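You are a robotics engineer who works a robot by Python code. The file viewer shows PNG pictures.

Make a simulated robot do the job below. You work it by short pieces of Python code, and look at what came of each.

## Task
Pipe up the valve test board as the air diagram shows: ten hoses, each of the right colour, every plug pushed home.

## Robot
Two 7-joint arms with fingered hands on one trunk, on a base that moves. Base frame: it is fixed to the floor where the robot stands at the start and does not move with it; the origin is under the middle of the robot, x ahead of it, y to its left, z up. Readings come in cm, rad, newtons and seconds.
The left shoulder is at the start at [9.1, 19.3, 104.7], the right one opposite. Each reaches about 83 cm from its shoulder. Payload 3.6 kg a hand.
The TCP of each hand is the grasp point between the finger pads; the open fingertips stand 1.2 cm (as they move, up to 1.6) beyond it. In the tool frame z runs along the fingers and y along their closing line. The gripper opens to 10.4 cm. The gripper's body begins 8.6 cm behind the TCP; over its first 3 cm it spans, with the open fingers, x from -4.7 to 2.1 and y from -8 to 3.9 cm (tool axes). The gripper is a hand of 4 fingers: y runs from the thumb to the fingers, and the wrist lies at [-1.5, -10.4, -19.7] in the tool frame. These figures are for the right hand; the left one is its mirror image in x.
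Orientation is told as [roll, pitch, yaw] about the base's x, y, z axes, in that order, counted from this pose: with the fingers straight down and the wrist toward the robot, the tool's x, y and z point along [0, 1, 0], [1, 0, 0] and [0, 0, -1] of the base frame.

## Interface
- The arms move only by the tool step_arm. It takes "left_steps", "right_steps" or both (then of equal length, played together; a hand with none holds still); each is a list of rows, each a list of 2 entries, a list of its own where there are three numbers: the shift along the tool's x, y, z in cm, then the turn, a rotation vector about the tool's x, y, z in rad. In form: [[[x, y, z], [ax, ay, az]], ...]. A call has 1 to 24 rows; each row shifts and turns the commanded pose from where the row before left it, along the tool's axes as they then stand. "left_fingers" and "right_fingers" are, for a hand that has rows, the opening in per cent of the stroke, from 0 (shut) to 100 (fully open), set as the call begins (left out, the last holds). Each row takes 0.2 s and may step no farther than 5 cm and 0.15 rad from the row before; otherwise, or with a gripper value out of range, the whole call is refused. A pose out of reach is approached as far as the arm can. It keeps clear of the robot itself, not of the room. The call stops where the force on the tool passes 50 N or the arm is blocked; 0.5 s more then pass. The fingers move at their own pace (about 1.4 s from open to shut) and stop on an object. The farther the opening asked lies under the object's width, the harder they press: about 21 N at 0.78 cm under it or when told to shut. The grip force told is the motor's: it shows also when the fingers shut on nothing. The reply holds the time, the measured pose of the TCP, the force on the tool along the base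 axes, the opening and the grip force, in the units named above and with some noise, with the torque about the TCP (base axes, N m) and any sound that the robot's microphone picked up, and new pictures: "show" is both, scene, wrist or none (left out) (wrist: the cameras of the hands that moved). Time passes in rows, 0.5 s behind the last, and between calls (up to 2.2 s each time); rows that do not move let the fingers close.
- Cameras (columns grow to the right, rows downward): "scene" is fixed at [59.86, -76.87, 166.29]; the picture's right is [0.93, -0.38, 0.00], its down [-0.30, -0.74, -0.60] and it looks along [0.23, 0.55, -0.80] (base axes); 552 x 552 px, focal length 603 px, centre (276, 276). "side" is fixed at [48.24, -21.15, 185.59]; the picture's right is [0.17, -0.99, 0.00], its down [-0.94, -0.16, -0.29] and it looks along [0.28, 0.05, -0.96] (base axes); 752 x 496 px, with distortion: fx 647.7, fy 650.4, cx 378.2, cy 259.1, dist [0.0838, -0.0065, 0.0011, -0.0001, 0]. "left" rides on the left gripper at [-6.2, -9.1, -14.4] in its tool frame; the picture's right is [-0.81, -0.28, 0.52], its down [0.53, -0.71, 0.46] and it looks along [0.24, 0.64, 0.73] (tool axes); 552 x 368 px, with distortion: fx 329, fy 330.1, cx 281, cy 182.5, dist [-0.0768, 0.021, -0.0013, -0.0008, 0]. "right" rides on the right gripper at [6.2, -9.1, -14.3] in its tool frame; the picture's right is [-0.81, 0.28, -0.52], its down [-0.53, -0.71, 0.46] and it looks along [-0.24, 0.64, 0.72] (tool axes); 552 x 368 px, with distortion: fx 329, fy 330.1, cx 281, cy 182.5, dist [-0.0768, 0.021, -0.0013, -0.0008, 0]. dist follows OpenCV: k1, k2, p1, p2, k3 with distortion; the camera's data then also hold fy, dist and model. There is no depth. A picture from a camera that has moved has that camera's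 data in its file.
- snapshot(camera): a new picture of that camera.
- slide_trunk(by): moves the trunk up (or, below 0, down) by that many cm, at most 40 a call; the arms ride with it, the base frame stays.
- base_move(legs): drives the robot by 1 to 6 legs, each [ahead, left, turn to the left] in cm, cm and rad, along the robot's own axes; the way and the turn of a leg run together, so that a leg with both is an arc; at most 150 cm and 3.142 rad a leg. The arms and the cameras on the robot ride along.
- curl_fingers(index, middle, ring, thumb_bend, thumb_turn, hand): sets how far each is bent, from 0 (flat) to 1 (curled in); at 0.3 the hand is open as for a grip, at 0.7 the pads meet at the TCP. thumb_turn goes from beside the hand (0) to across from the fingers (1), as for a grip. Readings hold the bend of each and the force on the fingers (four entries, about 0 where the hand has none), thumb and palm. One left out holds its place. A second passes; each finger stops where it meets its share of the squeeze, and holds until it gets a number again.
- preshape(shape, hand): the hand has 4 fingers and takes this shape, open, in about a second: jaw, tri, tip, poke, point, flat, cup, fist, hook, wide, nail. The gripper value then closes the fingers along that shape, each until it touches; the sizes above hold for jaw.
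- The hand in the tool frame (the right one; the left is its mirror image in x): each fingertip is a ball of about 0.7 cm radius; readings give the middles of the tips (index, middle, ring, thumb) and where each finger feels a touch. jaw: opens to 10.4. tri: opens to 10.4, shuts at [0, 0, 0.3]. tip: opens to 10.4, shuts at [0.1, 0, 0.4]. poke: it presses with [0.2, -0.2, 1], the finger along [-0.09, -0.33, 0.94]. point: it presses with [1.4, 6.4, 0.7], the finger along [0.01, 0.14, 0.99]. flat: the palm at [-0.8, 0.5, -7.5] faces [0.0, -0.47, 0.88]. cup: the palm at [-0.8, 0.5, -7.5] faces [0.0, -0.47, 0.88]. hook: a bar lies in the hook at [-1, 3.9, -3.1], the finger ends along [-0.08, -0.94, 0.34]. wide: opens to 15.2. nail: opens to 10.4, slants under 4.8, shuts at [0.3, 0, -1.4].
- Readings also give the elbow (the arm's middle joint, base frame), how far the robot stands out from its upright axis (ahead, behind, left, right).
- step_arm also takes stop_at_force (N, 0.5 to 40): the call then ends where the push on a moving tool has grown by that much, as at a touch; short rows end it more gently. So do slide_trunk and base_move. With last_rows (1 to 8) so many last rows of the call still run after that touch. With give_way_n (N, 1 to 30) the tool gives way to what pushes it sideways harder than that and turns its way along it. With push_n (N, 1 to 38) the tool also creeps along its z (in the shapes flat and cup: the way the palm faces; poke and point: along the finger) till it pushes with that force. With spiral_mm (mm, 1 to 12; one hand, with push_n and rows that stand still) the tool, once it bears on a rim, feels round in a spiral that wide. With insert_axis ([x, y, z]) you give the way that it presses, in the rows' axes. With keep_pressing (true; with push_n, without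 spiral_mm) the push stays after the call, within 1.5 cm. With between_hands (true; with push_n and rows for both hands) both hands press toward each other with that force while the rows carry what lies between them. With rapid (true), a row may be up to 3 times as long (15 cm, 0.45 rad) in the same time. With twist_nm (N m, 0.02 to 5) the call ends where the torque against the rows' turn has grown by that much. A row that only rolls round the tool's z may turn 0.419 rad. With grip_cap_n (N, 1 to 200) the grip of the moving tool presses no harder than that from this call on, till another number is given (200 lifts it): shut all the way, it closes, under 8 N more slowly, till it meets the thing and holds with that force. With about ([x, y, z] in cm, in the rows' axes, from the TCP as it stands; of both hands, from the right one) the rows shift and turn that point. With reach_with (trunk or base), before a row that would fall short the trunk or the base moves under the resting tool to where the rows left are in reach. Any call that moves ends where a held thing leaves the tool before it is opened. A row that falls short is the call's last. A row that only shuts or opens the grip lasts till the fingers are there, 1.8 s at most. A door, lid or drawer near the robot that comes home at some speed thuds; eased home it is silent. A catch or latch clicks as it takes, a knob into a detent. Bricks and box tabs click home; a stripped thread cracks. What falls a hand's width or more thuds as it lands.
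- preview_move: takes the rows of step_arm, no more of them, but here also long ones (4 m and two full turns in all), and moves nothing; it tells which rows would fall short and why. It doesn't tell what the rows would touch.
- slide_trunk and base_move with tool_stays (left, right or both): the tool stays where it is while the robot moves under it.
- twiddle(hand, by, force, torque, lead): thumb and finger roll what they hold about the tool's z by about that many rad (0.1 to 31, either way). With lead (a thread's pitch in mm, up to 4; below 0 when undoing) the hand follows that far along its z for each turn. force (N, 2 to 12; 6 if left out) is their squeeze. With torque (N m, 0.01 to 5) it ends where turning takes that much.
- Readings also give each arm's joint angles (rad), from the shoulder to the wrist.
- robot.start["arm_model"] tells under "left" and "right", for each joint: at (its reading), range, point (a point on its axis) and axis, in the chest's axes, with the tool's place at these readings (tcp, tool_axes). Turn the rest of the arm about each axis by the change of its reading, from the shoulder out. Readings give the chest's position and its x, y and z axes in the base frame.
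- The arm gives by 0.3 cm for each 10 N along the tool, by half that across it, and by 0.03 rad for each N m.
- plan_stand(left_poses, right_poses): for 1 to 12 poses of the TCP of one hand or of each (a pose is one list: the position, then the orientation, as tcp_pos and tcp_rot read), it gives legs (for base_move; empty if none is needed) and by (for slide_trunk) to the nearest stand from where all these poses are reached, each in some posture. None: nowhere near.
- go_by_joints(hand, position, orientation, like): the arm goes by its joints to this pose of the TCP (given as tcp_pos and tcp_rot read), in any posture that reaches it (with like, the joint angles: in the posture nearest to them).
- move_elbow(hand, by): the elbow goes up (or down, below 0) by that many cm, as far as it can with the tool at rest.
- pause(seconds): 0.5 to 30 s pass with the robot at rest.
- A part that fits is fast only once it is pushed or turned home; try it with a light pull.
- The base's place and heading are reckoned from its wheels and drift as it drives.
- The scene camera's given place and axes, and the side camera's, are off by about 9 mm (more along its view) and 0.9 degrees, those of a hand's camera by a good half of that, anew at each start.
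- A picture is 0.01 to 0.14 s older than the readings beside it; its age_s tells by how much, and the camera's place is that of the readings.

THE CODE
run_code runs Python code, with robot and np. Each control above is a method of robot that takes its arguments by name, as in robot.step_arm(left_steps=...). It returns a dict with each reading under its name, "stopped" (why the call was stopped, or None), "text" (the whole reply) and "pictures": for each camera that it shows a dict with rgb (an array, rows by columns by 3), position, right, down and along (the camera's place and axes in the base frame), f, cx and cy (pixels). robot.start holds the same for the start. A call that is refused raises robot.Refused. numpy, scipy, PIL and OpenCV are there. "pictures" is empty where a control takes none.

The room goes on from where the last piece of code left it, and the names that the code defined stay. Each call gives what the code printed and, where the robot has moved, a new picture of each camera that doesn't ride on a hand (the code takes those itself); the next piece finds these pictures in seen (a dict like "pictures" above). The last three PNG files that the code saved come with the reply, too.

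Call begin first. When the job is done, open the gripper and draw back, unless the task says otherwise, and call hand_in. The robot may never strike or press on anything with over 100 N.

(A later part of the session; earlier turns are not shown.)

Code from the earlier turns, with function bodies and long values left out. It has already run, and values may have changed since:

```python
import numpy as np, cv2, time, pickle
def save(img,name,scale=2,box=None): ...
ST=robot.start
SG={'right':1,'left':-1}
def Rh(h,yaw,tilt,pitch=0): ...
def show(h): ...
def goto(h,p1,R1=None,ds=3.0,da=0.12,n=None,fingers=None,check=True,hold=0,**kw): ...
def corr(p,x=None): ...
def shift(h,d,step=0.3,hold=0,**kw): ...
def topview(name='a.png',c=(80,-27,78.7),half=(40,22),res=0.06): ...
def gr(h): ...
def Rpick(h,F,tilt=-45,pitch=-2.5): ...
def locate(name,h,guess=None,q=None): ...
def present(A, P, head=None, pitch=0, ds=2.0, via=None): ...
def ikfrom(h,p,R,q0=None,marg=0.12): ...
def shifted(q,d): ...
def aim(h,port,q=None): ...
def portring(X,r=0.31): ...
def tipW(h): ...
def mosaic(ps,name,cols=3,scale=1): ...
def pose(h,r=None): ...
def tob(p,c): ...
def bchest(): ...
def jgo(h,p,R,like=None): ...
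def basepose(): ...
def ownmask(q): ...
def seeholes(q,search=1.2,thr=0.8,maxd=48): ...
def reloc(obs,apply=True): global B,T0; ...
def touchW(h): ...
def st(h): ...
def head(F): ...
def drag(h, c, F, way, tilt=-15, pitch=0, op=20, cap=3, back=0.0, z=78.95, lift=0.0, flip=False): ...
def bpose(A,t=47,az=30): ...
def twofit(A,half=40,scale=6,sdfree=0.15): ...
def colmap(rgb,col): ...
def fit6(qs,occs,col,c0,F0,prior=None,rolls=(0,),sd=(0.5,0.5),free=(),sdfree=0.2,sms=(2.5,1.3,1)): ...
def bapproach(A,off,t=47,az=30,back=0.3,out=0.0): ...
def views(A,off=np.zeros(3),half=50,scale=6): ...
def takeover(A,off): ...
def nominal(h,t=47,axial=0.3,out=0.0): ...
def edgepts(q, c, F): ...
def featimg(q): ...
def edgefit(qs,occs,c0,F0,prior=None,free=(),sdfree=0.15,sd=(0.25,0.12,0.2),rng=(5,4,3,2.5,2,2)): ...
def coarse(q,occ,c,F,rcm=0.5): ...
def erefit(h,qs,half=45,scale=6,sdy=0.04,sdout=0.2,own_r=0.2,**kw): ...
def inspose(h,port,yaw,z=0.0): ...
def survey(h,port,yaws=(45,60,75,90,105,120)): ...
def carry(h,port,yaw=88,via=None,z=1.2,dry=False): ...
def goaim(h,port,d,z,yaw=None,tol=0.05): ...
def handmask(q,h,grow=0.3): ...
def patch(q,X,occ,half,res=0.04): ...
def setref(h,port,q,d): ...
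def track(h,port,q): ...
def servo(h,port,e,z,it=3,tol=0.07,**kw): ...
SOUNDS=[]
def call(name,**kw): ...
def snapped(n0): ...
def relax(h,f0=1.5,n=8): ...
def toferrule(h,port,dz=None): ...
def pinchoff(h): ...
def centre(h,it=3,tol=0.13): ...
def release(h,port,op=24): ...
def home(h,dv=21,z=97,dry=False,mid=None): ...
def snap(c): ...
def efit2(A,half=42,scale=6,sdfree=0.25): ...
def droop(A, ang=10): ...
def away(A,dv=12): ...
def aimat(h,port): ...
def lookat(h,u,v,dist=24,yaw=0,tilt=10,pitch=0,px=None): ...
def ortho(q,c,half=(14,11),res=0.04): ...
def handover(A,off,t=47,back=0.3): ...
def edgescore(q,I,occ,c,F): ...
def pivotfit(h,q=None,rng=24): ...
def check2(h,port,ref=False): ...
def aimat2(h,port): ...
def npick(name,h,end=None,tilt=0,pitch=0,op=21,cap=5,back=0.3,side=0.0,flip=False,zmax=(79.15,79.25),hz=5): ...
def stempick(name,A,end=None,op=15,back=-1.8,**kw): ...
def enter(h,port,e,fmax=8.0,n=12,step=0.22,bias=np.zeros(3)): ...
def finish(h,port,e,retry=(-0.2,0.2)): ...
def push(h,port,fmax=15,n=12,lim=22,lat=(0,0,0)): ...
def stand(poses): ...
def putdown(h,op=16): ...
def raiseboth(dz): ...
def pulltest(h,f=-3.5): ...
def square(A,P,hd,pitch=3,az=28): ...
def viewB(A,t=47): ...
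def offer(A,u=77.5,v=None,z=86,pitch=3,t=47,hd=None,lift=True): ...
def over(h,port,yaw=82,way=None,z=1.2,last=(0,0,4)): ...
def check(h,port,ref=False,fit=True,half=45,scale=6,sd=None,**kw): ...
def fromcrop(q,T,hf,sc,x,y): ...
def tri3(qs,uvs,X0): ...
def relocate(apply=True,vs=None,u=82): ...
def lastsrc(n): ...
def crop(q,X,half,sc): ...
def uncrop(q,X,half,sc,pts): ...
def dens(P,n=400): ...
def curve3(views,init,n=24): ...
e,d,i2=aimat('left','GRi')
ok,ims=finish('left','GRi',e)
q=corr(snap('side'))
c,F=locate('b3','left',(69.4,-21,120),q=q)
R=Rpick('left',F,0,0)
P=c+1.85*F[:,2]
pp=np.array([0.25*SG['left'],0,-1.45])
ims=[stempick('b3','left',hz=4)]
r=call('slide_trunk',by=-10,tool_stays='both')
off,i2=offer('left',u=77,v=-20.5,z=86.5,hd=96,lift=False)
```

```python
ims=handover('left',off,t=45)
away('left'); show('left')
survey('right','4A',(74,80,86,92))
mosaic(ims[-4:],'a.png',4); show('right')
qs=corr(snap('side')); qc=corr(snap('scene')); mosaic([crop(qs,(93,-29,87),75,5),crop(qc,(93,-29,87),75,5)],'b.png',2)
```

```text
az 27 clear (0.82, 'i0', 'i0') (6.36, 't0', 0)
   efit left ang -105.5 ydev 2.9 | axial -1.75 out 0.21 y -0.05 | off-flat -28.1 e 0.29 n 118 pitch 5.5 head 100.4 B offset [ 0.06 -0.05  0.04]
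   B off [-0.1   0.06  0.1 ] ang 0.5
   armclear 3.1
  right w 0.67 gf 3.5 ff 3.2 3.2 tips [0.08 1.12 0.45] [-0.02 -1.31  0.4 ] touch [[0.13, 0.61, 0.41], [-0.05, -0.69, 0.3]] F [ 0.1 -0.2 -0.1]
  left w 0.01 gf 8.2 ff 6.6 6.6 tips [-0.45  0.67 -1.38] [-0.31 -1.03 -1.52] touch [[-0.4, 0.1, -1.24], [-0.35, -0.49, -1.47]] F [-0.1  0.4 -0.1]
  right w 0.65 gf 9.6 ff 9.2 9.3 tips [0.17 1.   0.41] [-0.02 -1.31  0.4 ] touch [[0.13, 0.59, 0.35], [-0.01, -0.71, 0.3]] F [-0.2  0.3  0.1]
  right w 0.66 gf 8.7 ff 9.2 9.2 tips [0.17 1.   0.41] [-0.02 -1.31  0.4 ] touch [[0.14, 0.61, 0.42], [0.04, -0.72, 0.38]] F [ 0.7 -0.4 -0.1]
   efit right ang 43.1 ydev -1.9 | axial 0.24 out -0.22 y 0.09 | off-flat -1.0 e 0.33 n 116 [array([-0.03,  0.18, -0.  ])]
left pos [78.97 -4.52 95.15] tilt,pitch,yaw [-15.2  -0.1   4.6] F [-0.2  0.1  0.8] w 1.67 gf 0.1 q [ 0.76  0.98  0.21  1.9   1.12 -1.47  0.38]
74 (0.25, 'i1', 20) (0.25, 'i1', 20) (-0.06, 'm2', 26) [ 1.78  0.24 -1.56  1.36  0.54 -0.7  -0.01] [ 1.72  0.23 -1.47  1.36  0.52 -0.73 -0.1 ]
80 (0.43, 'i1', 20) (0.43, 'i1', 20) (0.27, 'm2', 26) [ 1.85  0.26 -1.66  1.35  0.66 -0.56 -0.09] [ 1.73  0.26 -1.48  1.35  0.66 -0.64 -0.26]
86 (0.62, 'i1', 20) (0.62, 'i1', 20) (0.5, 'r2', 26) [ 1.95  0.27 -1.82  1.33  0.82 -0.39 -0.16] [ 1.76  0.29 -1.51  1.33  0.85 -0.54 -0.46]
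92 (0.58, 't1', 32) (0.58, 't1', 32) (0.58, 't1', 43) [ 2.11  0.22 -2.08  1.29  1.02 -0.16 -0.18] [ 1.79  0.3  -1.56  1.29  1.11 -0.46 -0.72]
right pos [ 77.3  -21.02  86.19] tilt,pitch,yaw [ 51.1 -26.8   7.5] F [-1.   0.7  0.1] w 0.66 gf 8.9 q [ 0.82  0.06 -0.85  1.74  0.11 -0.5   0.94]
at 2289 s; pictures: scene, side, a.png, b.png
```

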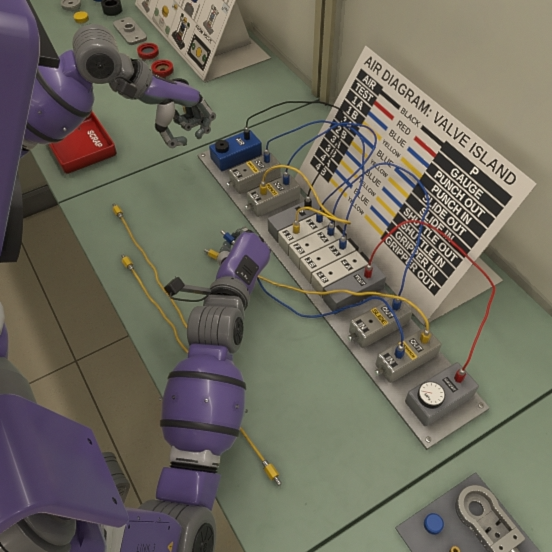

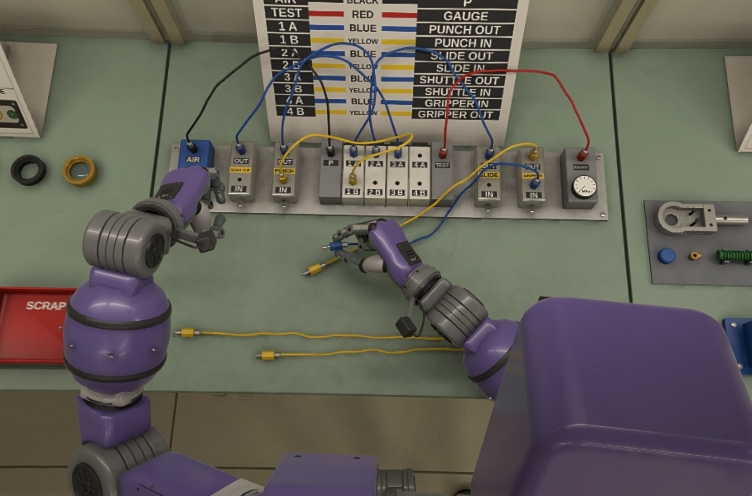

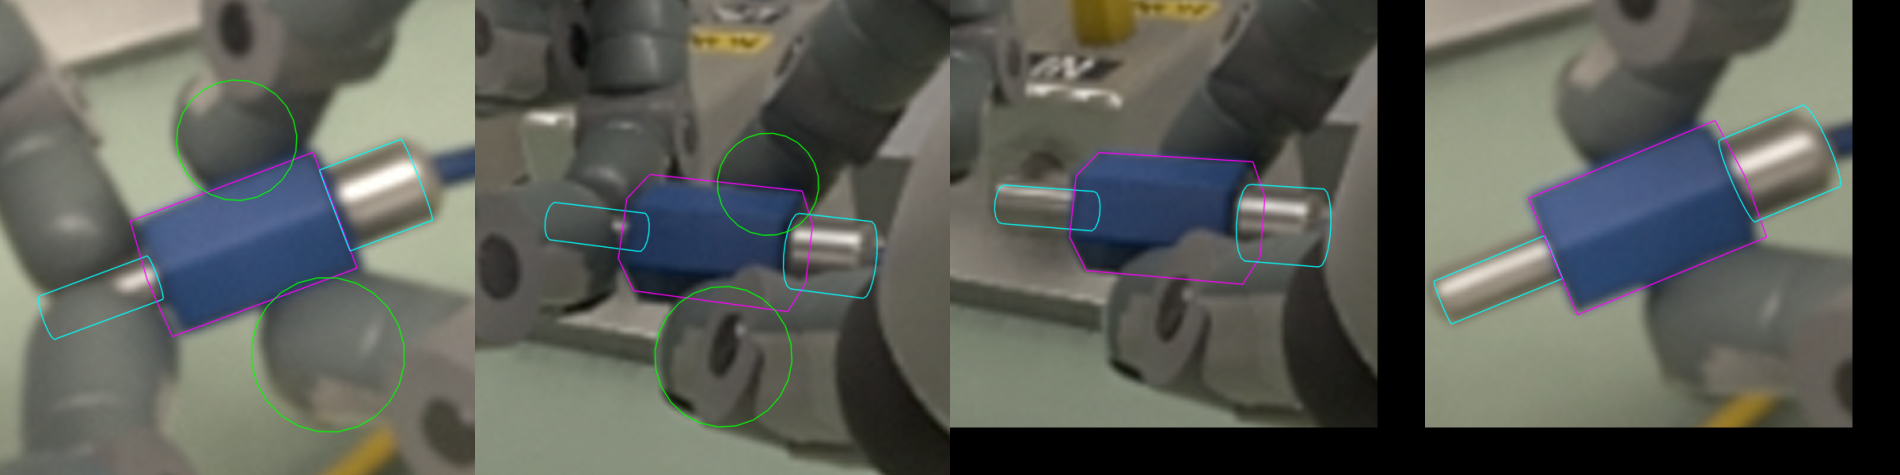

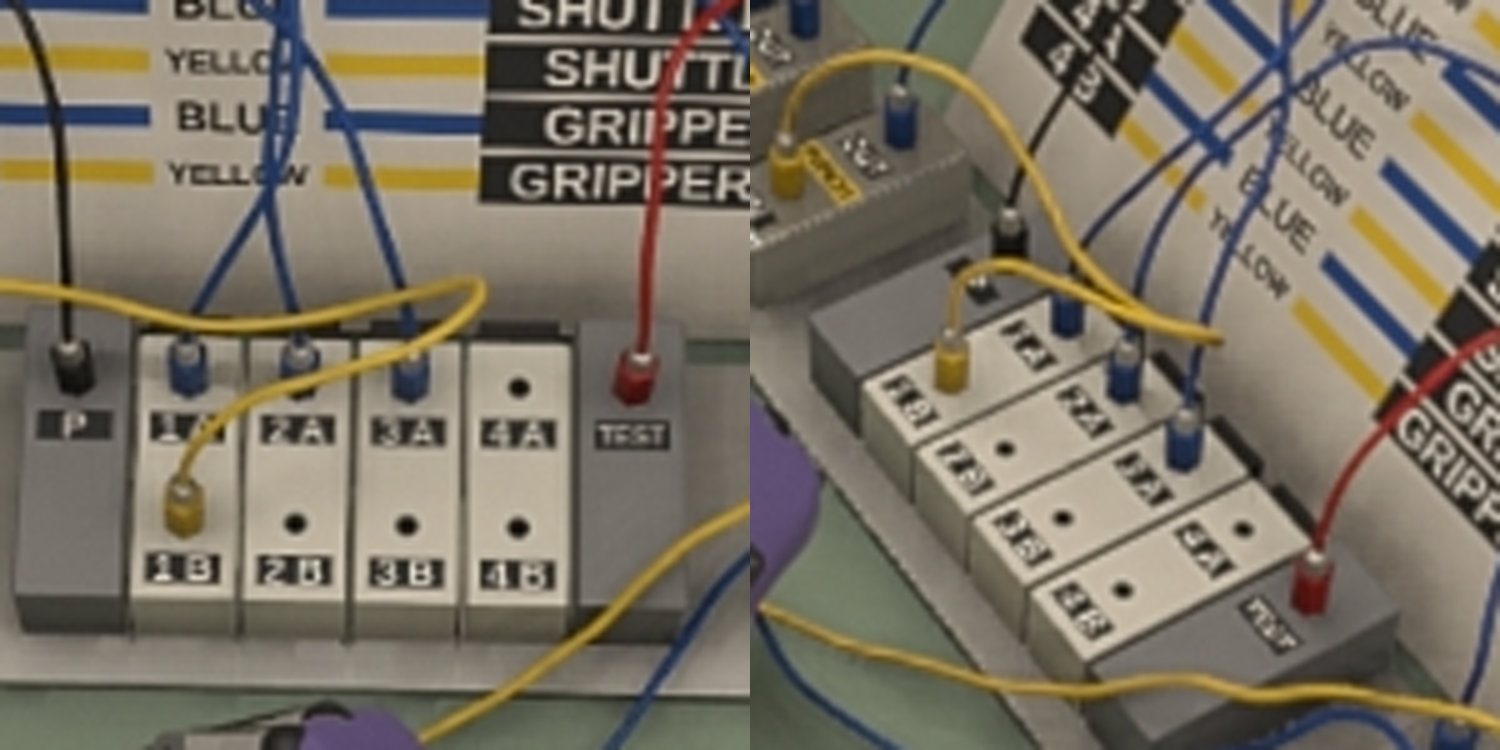

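```python
ims=over('right','4A',86,[((80,-22,97),0.2),((85,-27,106),0.6),((89,-33,104),1),((90.5,-34.5,90),1)],last=(-2,-0.2,0.8))
e,d,i2=aimat('right','4A'); print(e,d)
mosaic(ims+i2,'a.png',3); save(snap('right')['rgb'],'b.png',2)
```

```text
path [0.5, ('r2', 26), 15.68]
  right w 0.74 gf 9.6 ff 9.4 9.4 tips [0.08 1.09 0.42] [ 0.06 -1.22  0.3 ] touch [[0.09, 0.57, 0.31], [0.05, -0.68, 0.31]] F [ 0.2  0.1 -0.2]
right pos [ 94.97 -33.95  86.71] tilt,pitch,yaw [-43.1  -1.6  86. ] F [ 0.2  0.1 -0.2] w 0.74 gf 9.6 q [ 1.68  0.28 -1.36  1.34  0.84 -0.64 -0.57]
   pivot [(0.439, np.float64(2.0), 0, -0.075), (0.439, np.float64(0.0), 0, -0.075), (0.433, np.float64(2.0), 0.1, -0.075)]
   efit right ang 44.7 ydev -1.7 | axial 0.26 out -0.23 y 0.05 | off-flat -3.4 e 0.43 n 55 []
   pivoted 1.6, kept 0.5
   efit right ang 43.7 ydev -1.1 | axial 0.28 out -0.19 y 0.07 | off-flat -3.5 e 0.46 n 55 []
   cam shift [ 0.04 -0.02 -0.01] ['2B', '3B', '4A', '4B'] tip-port [-0.03  0.04  1.29] axis [-0.005  0.011 -1.   ]
   efit right ang 43.5 ydev -0.5 | axial 0.29 out -0.17 y 0.08 | off-flat -3.5 e 0.60 n 57 []
   cam shift [ 0.04 -0.    0.06] 0.96 tip-port [0.04 0.05 0.26] axis [-0.004  0.021 -1.   ]
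[0.04  0.05  0.255] [ 0.041 -0.003  0.064]
at 2300 s; pictures: scene, side, a.png, b.png
```

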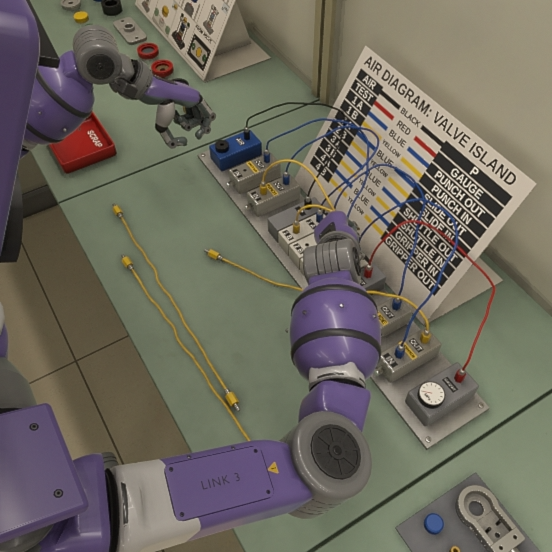

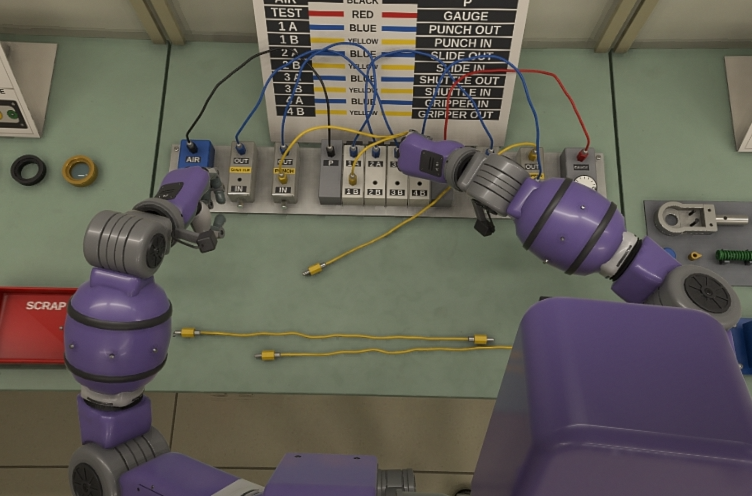

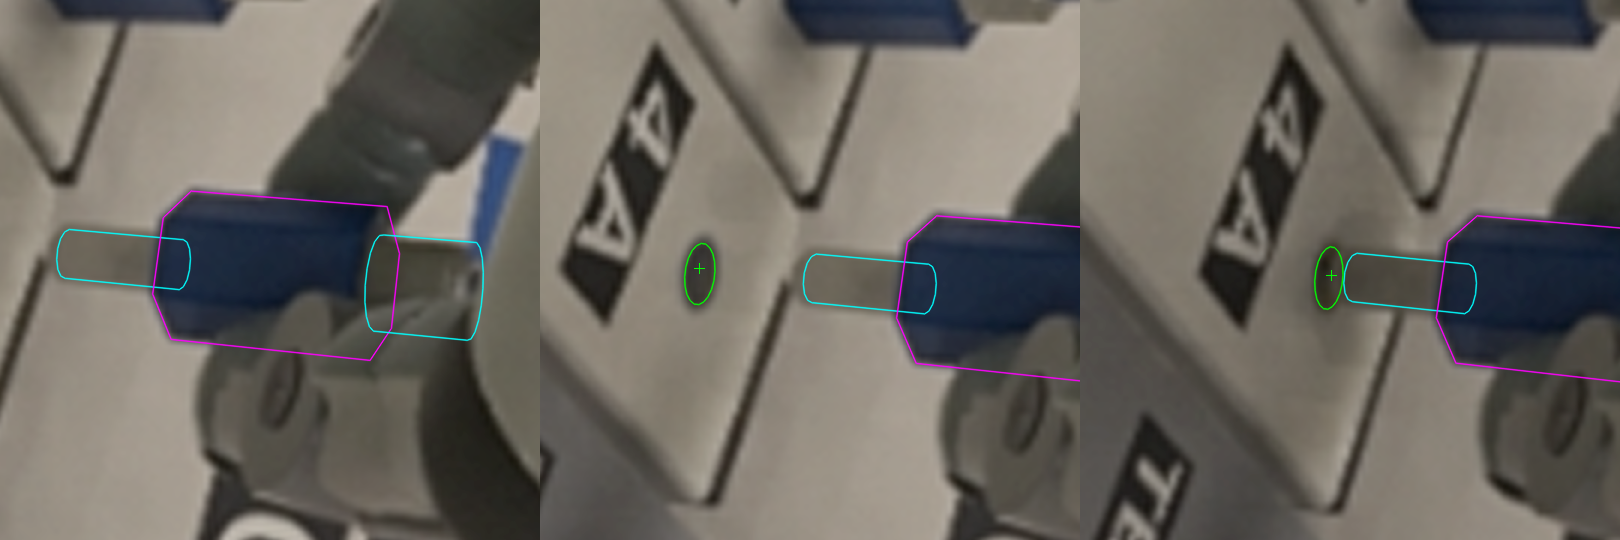

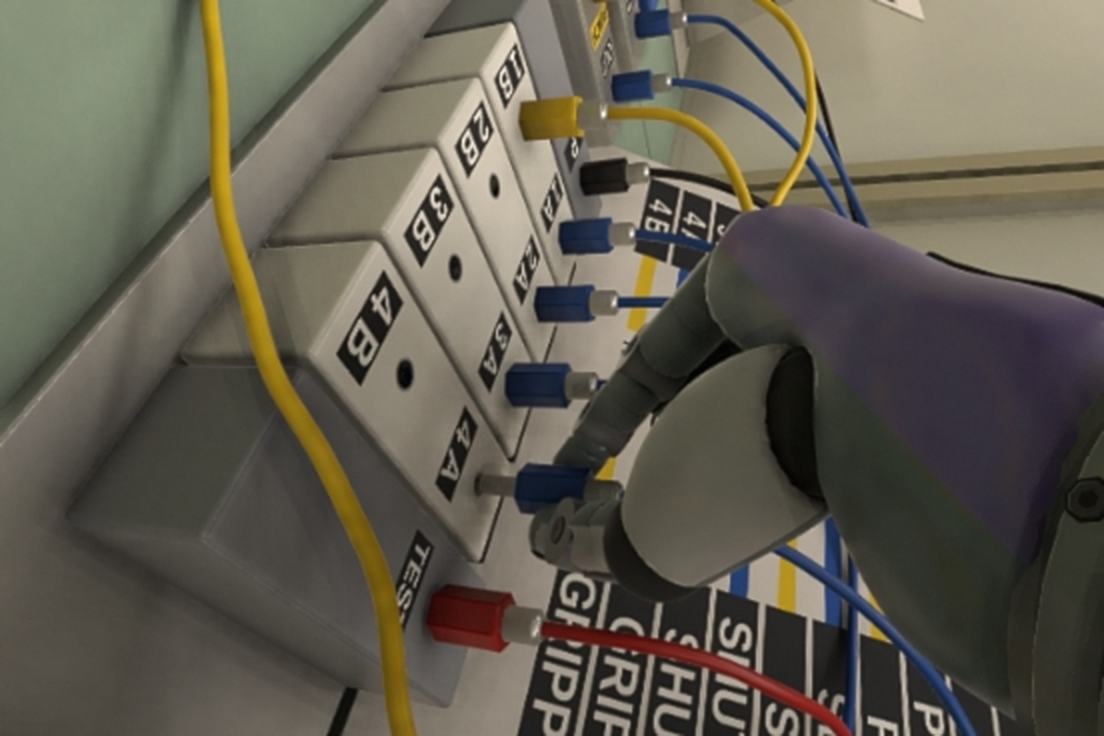

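```python
ok,ims=finish('right','4A',e); print(ok,SOUNDS[-2:])
if ok:
    ims.append(release('right','4A',op=17)); home('right',dv=22,z=97,mid=(79,-48,98))
    topview('b.png',c=(84,-36,78.7),half=(34,22),res=0.06)
mosaic(ims,'a.png',5)
```

```text
tip [0.02 0.04 0.04] F [-0.5  0.1  0.1] w 0.74 0.97
   tip [-0.03  0.02 -0.08] F [-0.1 -0.1  0.7] w 0.75 0.97
   tip [ 0.01  0.02 -0.24] F [-0.1 -0.5  2.6] w 0.77 0.97
   tip [-0.1  -0.02 -0.35] F [0.7 0.2 4.3] w 0.77 0.96
   tip [-0.03  0.03 -0.59] F [-0.1  0.2  4.2] w 0.77 0.96
   tip [ 0.02  0.08 -0.72] F [0.4 0.7 6.2] w 0.78 0.96
   tip [-0.06  0.06 -0.74] F [0.3 0.6 7.5] w 0.77 0.96
   tip [ 0.04  0.12 -0.89] F [-0.4 -0.4  9.8] w 0.84 0.95
   pp [ 94.96 -34.08  85.41] F [-0.2  0.   1. ] w 0.37 ff 5.2 5.7 touch [ 94.93 -33.46  85.19] [ 94.87 -34.66  85.23]
   pinch off [-0.06  0.    0.  ] span 1.20
   pp [ 94.83 -34.04  85.23] F [-0.3 -0.2  5.2] w 0.42 ff 9.9 10.1 touch [ 94.76 -33.38  85.  ] [ 94.87 -34.59  85.04]
   pp [ 94.9  -33.86  85.26] F [-0.4 -0.6  8.4] w 0.51 ff 10.5 12.8 touch [ 94.88 -33.27  85.01] [ 94.91 -34.42  85.11]
   pp [ 94.97 -34.01  85.07] F [-0.9 -0.8 10.7] w 0.46 ff 10.1 13.0 touch [ 95.   -33.28  84.92] [ 94.87 -34.59  85.03]
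   pp [ 94.96 -34.03  85.02] F [-1.9 -2.4 13.5] w 0.47 ff 9.8 14.1 touch [ 94.94 -33.26  84.91] [ 94.96 -34.63  84.91]
  [ heard: snap ]
   pp [ 94.81 -34.04  84.64] F [-0.7 -0.8 11.4] w 0.47 ff 10.3 13.2 touch [ 94.85 -33.3   84.45] [ 94.76 -34.67  84.47]
   pp [ 94.86 -34.02  84.62] F [-0.8 -1.  14.3] w 0.47 ff 10.4 13.5 touch [ 94.94 -33.35  84.48] [ 94.78 -34.58  84.57]
True [(2217.6, 'heard: snap'), (2324.2, 'heard: snap')]
   pull -5.1 N z 85.09
right pos [ 88.13 -33.78  92.77] tilt,pitch,yaw [-43.8  -2.   86.4] F [ 0.7 -0.8 -0.3] w 1.69 gf 0.2 q [ 1.7   0.39 -1.3   1.74  0.7  -0.89 -0.35]
right pos [ 80.05 -63.65  97.14] tilt,pitch,yaw [15.   0.2  0.3] F [-0.3 -0.5  0.1] w 1.69 gf 0.0 q [ 1.16  0.87 -0.31  2.1   1.   -1.56  0.75]
at 2346 s; pictures: scene, side, b.png, a.png
```

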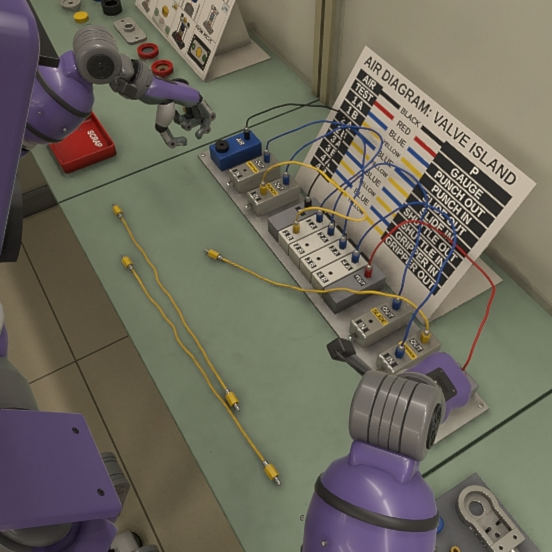

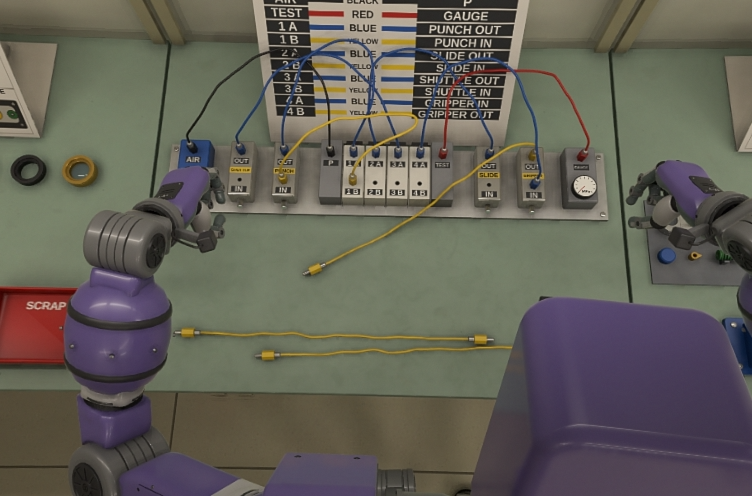

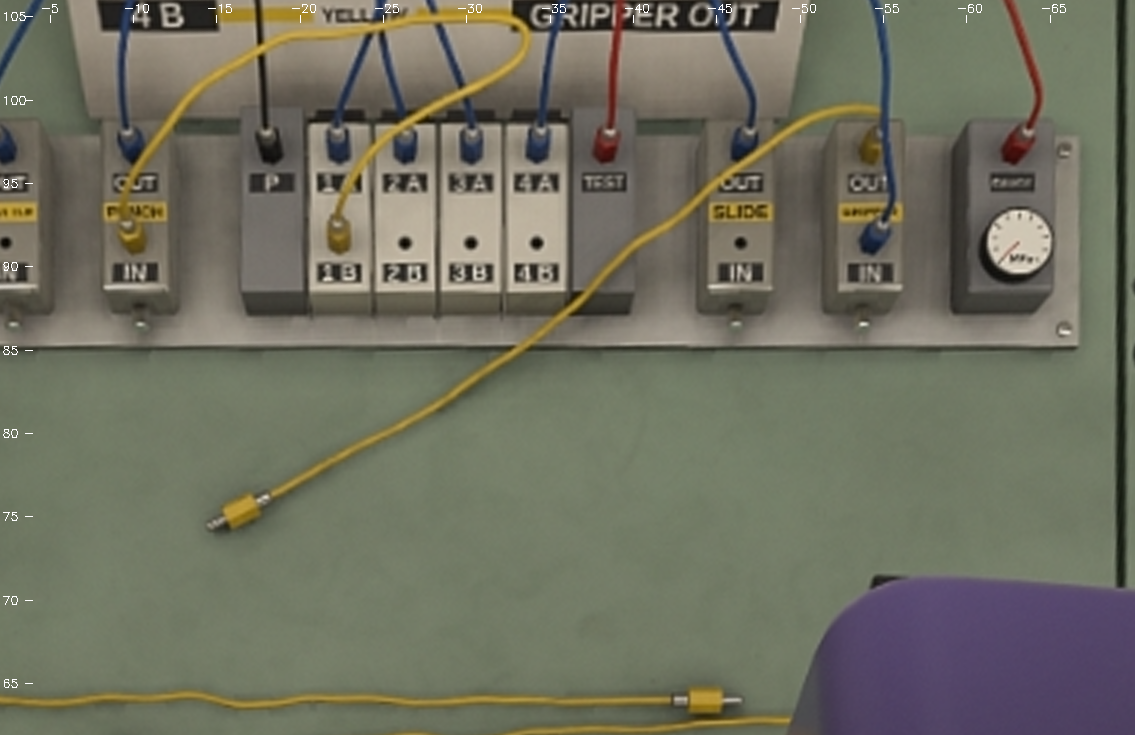

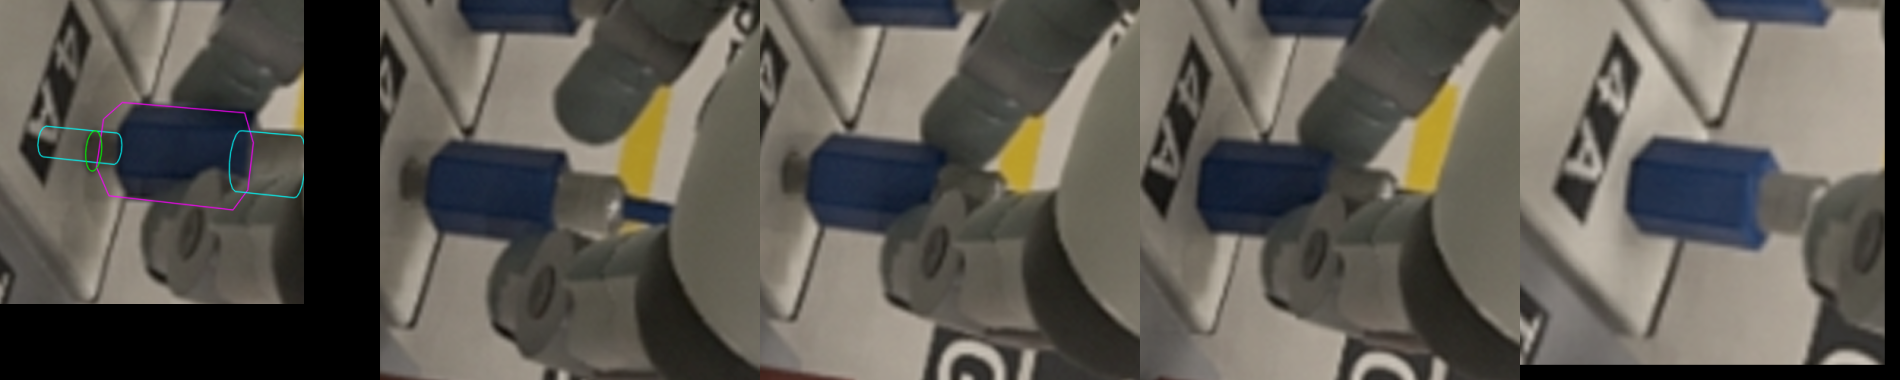

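```python
q=corr(snap('side')); c,F=locate('y2','left',q=q)
goto('right',[78,-56,97],Rh('right',0,20,0))
ims=[stempick('y2','left',hz=4)]
off,i2=offer('left',u=77.5,v=-21,z=86.5,hd=98)
print(off); mosaic(ims+i2,'a.png',3); show('left');show('right')
```

```text
y2 left [ 75.4  -16.41  78.64] heading 116.7 e 0.17
   pick clearance 7.27
   own-cam offset [ 0.04 -0.1   0.  ] dhead 1.3 e 0.20
   touch tips z [78.73 78.8 ] mid off [0.08 0.26 0.12]
   shut tips z [78.75 78.99]
  left w 0.20 gf 5.0 ff 3.1 3.0 tips [-0.39  0.59 -1.43] [-0.35 -0.97 -1.67] touch [[-0.36, 0.08, -1.38], [-0.36, -0.59, -1.46]] F [ 0.7 -0.4  0. ]
  left w 0.08 gf 8.2 ff 6.3 6.3 tips [-0.39  0.59 -1.43] [-0.25 -1.01 -1.48] touch [[-0.35, 0.07, -1.32], [-0.28, -0.45, -1.46]] F [-0.2 -0.2  0. ]
  left w 0.08 gf 7.5 ff 6.3 6.1 tips [-0.39  0.59 -1.43] [-0.25 -1.01 -1.48] touch [[-0.35, 0.08, -1.32], [-0.31, -0.39, -1.42]] F [0.1 0.  0. ]
   fit left ang -101.2 ydev 5.8 | axial -1.84 out -0.02 y -0.15 | off-flat -23.8 e 0.0045 [0.26]
   fit left ang -102.0 ydev 6.7 | axial -1.84 out -0.02 y -0.17 | off-flat -23.6 e 0.0043 [0.33]
   B path [8.45, ('i2', 50), 4.8]
   az 28 armclear 4.9
   fit left ang -103.5 ydev 5.1 | axial -1.84 out 0.02 y -0.14 | off-flat -23.4 e 0.0053 pitch 5.3 B offset [ 0.1  -0.17 -0.06] [0.32 0.46]
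   efit left ang -104.4 ydev 2.2 | axial -1.81 out 0.21 y -0.01 | off-flat -25.4 e 0.39 n 125 pitch 6.7 head 100.9 B offset [ 0.15 -0.19 -0.  ]
[ 0.153 -0.191 -0.002]
left pos [ 77.25 -19.21  85.07] tilt,pitch,yaw [-7.3  8.1 14.1] F [-0.   0.  -0.2] w 0.1 gf 7.9 q [ 0.85  0.67 -0.26  2.13  0.56 -1.71  0.83]
right pos [ 76.34 -26.62  89.44] tilt,pitch,yaw [ 46.7 -27.6   5. ] F [ 0.2  0.2 -0.6] w 2.33 gf 0.0 q [ 0.76  0.15 -0.79  2.    0.04 -0.7   0.96]
at 2368 s; pictures: scene, side, a.png
```

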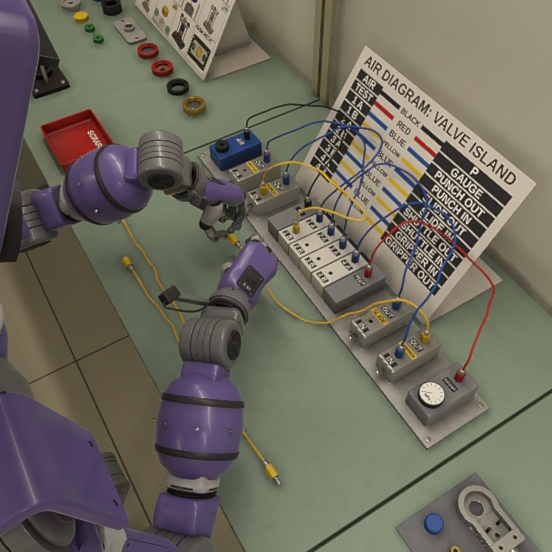

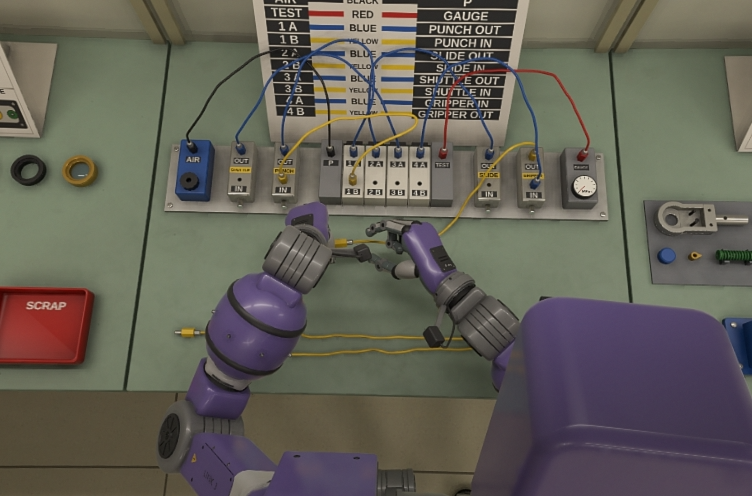

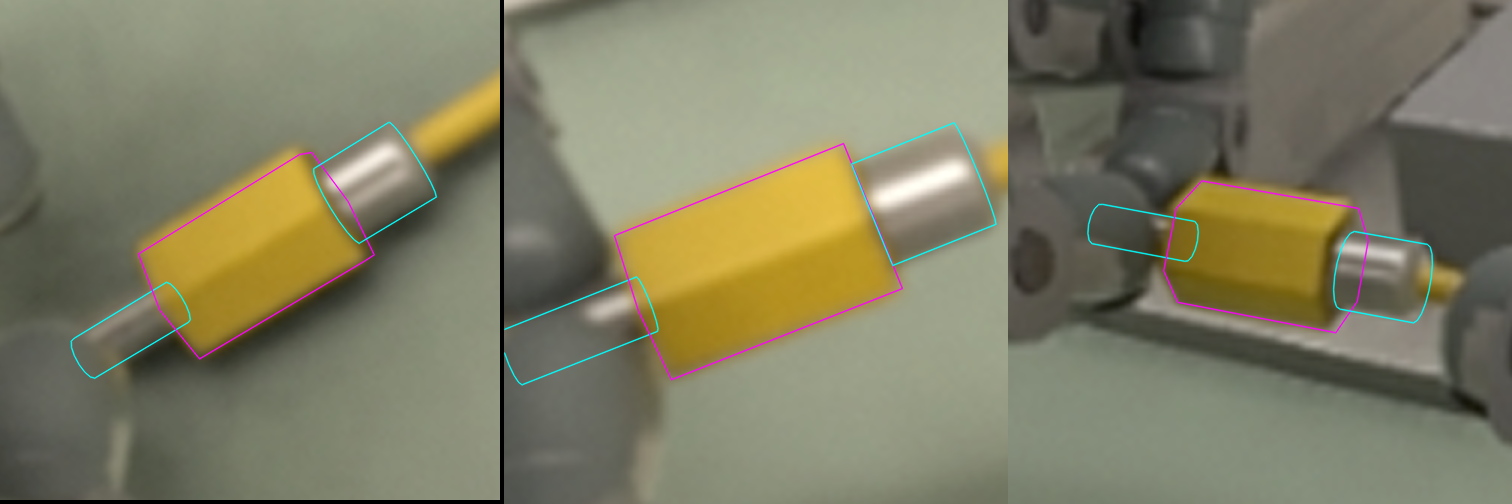

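```python
ims=handover('left',off,t=45)
away('left'); show('left')
survey('right','4B',(74,80,86))
mosaic(ims[-4:],'a.png',4); show('right')
```

```text
az 26 clear (0.92, 'i0', 'i0') (6.41, 't0', 0)
   efit left ang -106.2 ydev -2.4 | axial -1.73 out 0.12 y 0.16 | off-flat -26.0 e 0.39 n 118 pitch 9.1 head 105.2 B offset [ 0.06 -0.01  0.08]
   B off [0.01 0.22 0.06] ang 4.9
   efit left ang -105.6 ydev -2.2 | axial -1.73 out 0.11 y 0.14 | off-flat -25.9 e 0.33 n 118 pitch 8.5 head 105.1 B offset [ 0.1  -0.05  0.09]
   B off [ 0.01 -0.03  0.  ] ang 4.5
   armclear 3.3
  right w 0.91 gf 2.7 ff 2.8 3.0 tips [0.08 1.06 0.34] [ 0.06 -1.4   0.32] touch [[0.11, 0.59, 0.36], [0.02, -0.67, 0.24]] F [-0.  0.  0.]
  left w 0.05 gf 8.1 ff 6.7 6.6 tips [-0.42  0.48 -1.36] [-0.26 -1.03 -1.54] touch [[-0.41, 0.1, -1.22], [-0.27, -0.53, -1.26]] F [0.1 0.1 0.1]
  right w 0.65 gf 8.6 ff 8.4 8.5 tips [0.13 1.18 0.45] [ 0.01 -1.24  0.27] touch [[0.11, 0.61, 0.37], [0.03, -0.69, 0.38]] F [-0.1  0.2  0. ]
  right w 0.65 gf 9.3 ff 8.4 8.6 tips [0.13 1.18 0.45] [ 0.01 -1.24  0.27] touch [[0.07, 0.64, 0.43], [0.03, -0.75, 0.34]] F [ 0.4 -0.5 -0.3]
   efit right ang 43.5 ydev 0.0 | axial 0.18 out -0.13 y 0.06 | off-flat 2.8 e 0.34 n 119 [array([-0.08,  0.07, -0.03])]
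left pos [79.04 -4.83 94.92] tilt,pitch,yaw [-15.1  -0.2   4.8] F [-0.5  0.6  0.4] w 1.7 gf 0.0 q [ 0.79  0.91  0.23  1.92  1.07 -1.53  0.36]
74 (0.85, 't0', 1) (1.79, 'i1', 1) (1.79, 'i1', 1) [ 1.72  0.29 -1.54  1.59  0.42 -0.88  0.07] [ 1.7   0.29 -1.51  1.59  0.41 -0.9   0.03]
80 (0.85, 't0', 1) (1.79, 'i1', 1) (1.79, 'i1', 1) [ 1.78  0.33 -1.61  1.59  0.5  -0.75  0.01] [ 1.7   0.33 -1.5   1.59  0.5  -0.8  -0.1 ]
86 (0.85, 't0', 1) (1.79, 'i1', 1) (1.79, 'i1', 1) [ 1.86  0.35 -1.7   1.58  0.6  -0.61 -0.05] [ 1.71  0.36 -1.5   1.58  0.62 -0.7  -0.25]
right pos [ 77.8  -21.77  86.22] tilt,pitch,yaw [ 52.5 -25.9   7.5] F [ 0.4 -0.2 -0.9] w 0.65 gf 8.8 q [ 0.84  0.09 -0.85  1.73  0.18 -0.48  0.94]
at 2382 s; pictures: scene, side, a.png
```

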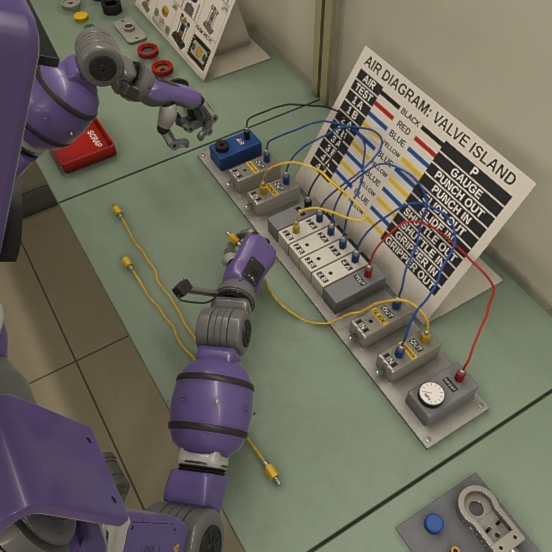

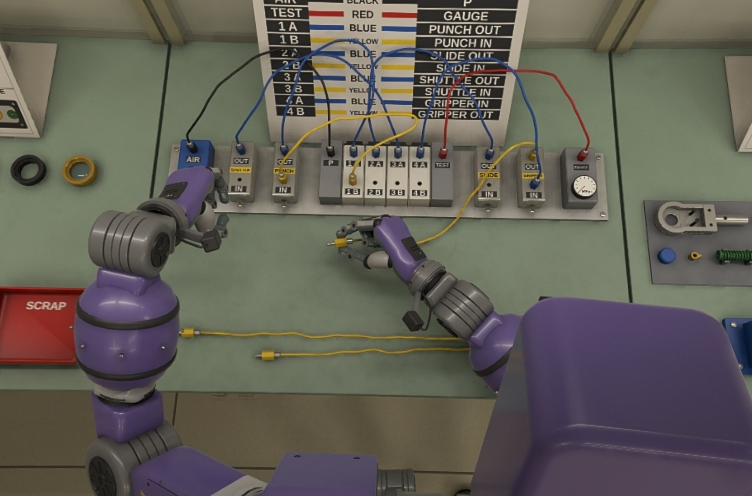

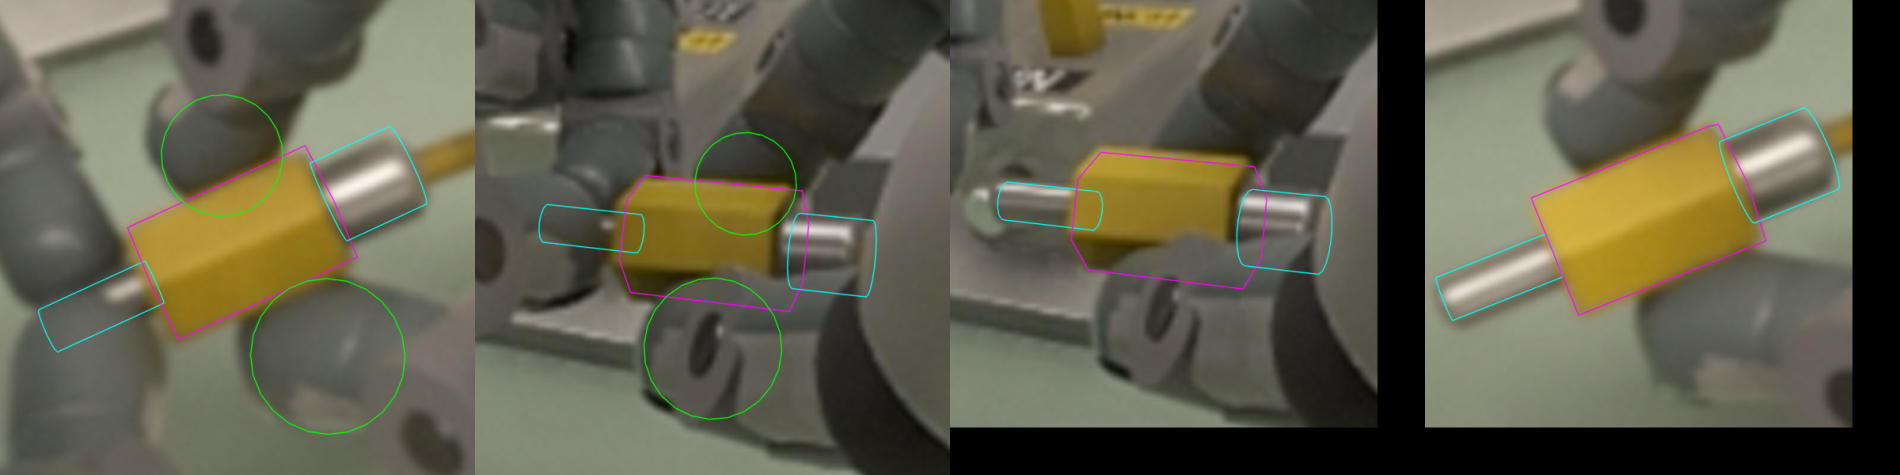

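```python
ims=over('right','4B',80,[((80,-23,96),0.2),((85,-27,104),0.6),((90,-32.5,102),1),((90.5,-34,93),1)],last=(0,0,3))
e,d,i2=aimat('right','4B'); print(e,d)
mosaic(ims+i2,'a.png',3)
```

```text
path [2.85, ('t0', 1), 16.44]
  right w 0.90 gf 9.1 ff 8.0 8.2 tips [0.12 1.01 0.35] [-0.03 -1.16  0.14] touch [[0.12, 0.64, 0.39], [-0.04, -0.66, 0.28]] F [-0.1  0.3 -0.7]
right pos [ 89.64 -33.83  86.54] tilt,pitch,yaw [-43.4   0.4  80. ] F [-0.1  0.3 -0.7] w 0.9 gf 9.1 q [ 1.66  0.32 -1.41  1.61  0.52 -0.85 -0.19]
   pivot [(0.468, np.float64(-6.0), 0, -0.075), (0.45, np.float64(-4.0), 0, -0.075), (0.45, np.float64(-12.0), 0.1, -0.15)]
   efit right ang 39.3 ydev 0.5 | axial 0.26 out -0.15 y 0.10 | off-flat -2.7 e 0.41 n 52 []
   pivoted -4.2, kept -1.3
   efit right ang 41.9 ydev -0.2 | axial 0.28 out -0.13 y 0.10 | off-flat -2.9 e 0.32 n 52 []
   cam shift [ 0.05  0.01 -0.01] ['2B', '3B', '4B'] tip-port [-0.07  0.08  1.23] axis [ 0.016 -0.018 -1.   ]
   efit right ang 41.9 ydev -1.3 | axial 0.28 out -0.13 y 0.09 | off-flat -4.1 e 0.38 n 53 []
   cam shift [-0.04  0.08 -0.01] 0.96 tip-port [0.   0.   0.41] axis [ 0.015 -0.037 -0.999]
[0.004 0.001 0.414] [-0.043  0.085 -0.01 ]
at 2392 s; pictures: scene, side, a.png
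```

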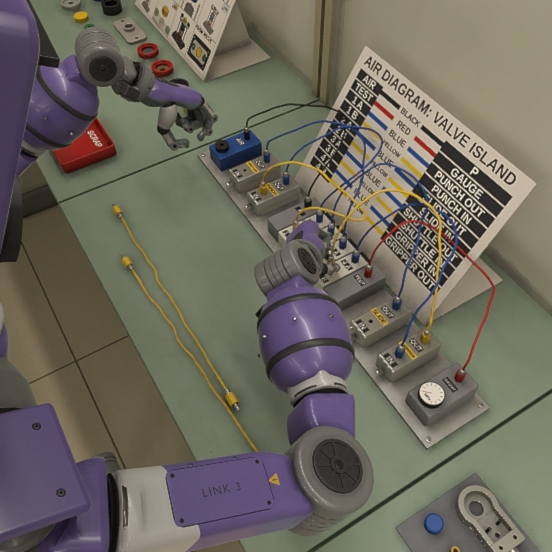

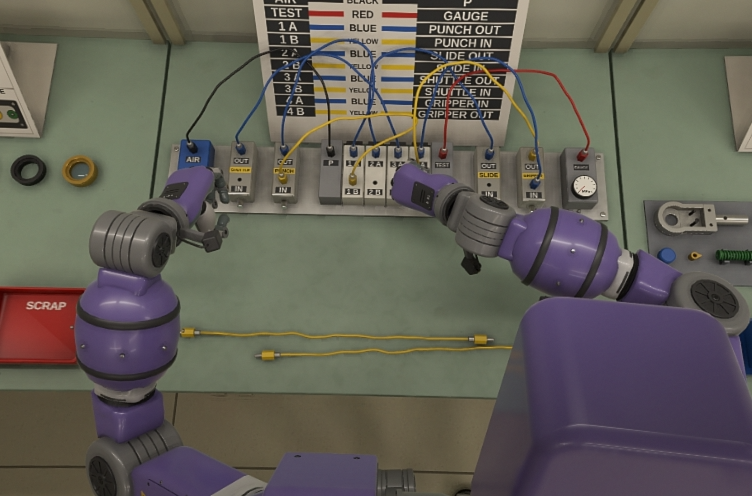

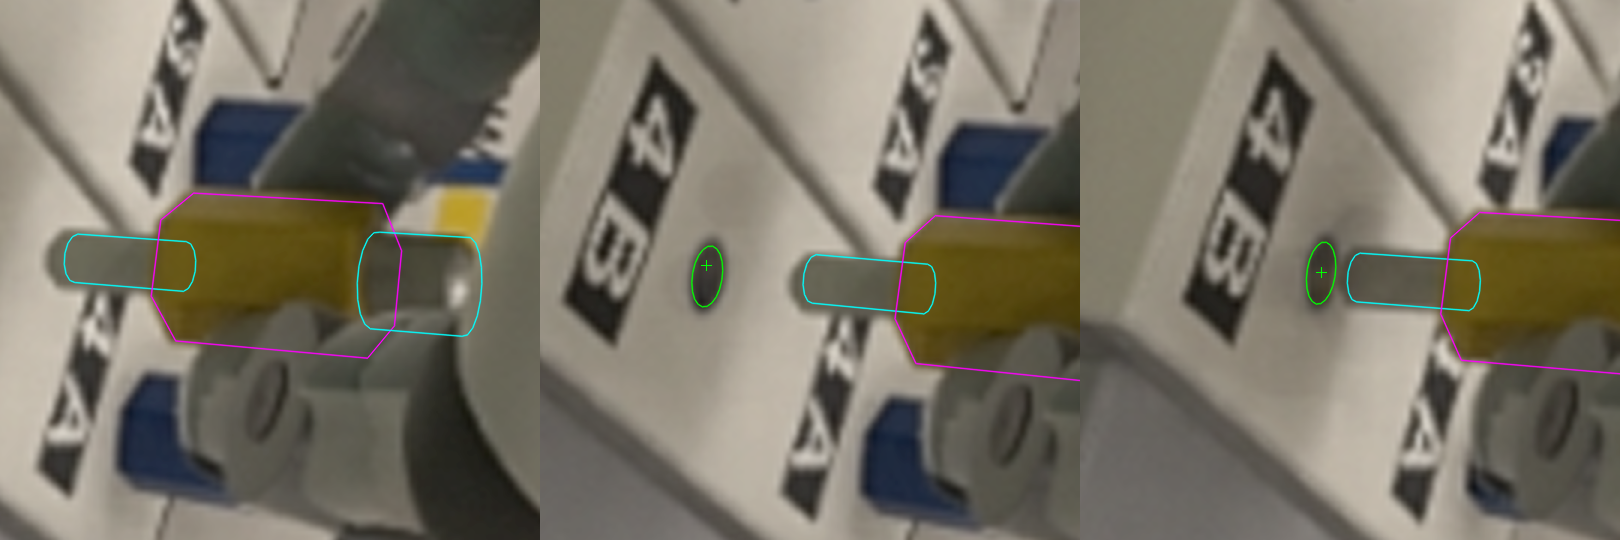

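```python
ok,ims=finish('right','4B',e); print(ok,SOUNDS[-2:])
if ok:
    ims.append(release('right','4B',op=18)); home('right',dv=28,z=97,mid=(77,-48,98))
    topview('b.png',c=(80,-30,78.7),half=(38,24),res=0.06)
mosaic(ims,'a.png',5)
```

```text
tip [-0.01 -0.11  0.15] F [-0.   0.3 -0.4] w 0.9 0.96
   tip [ 0.1  -0.05 -0.06] F [0.3 0.  0.9] w 0.79 0.97
   tip [ 0.02 -0.03 -0.23] F [0.2 0.8 1.7] w 0.79 0.96
   tip [ 0.04 -0.01 -0.36] F [0.5 0.3 3.9] w 0.79 0.97
   tip [ 0.04  0.01 -0.64] F [0.7 0.5 4. ] w 0.79 0.95
   tip [ 0.05  0.02 -0.7 ] F [0.7 0.4 5.5] w 0.79 0.96
   tip [ 0.05  0.05 -0.78] F [ 0.4 -0.5  7.9] w 0.79 0.96
   tip [ 0.16  0.07 -0.91] F [-0.1 -0.7 10.4] w 0.79 0.97
   pp [ 89.85 -33.93  85.61] F [0.1 0.2 0.6] w 0.23 ff 3.9 3.9 touch [ 89.97 -33.33  85.25] [ 89.74 -34.46  85.48]
   pinch off [-0.  0.  0.] span 1.17
   pp [ 89.87 -33.83  85.45] F [0.6 0.6 5.2] w 0.18 ff 10.7 9.6 touch [ 89.89 -33.32  85.16] [ 89.66 -34.34  85.58]
   pp [ 89.96 -33.72  85.36] F [-0.3 -0.4  8.6] w 0.18 ff 11.5 10.3 touch [ 89.98 -33.15  84.97] [ 89.76 -34.18  85.31]
   pp [ 90.   -33.7   85.32] F [ 0.1 -1.2 13.1] w 0.18 ff 12.1 12.3 touch [ 90.   -33.1   84.98] [ 89.79 -34.29  85.3 ]
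   pp [ 89.87 -33.84  85.42] F [-0.3 -0.9 16.4] w 0.1 ff 13.1 13.6 touch [ 89.82 -33.26  85.11] [ 89.76 -34.33  85.33]
  [ heard: snap ]
   pp [ 89.92 -33.86  84.91] F [-0.3 -1.2 13.3] w 0.2 ff 14.0 11.2 touch [ 89.87 -33.28  84.52] [ 89.78 -34.39  84.92]
   pp [ 89.9  -33.91  84.9 ] F [-0.9 -0.6 17.4] w 0.14 ff 15.3 12.0 touch [ 89.81 -33.22  84.48] [ 89.83 -34.4   84.82]
True [(2324.2, 'heard: snap'), (2417.6, 'heard: snap')]
   pull -0.4 N z 85.87
right pos [ 83.12 -32.69  92.74] tilt,pitch,yaw [-44.2  -0.3  80.2] F [ 0.2 -0.  -0.1] w 1.95 gf 0.1 q [ 1.7   0.35 -1.36  1.92  0.49 -1.12 -0.06]
right pos [ 80.02 -69.62  97.16] tilt,pitch,yaw [15.2  0.2 -0.1] F [ 1.4 -0.6  0.4] w 1.93 gf 0.1 q [ 1.04  0.92 -0.12  2.01  1.08 -1.53  0.57]
at 2440 s; pictures: scene, side, b.png, a.png
```

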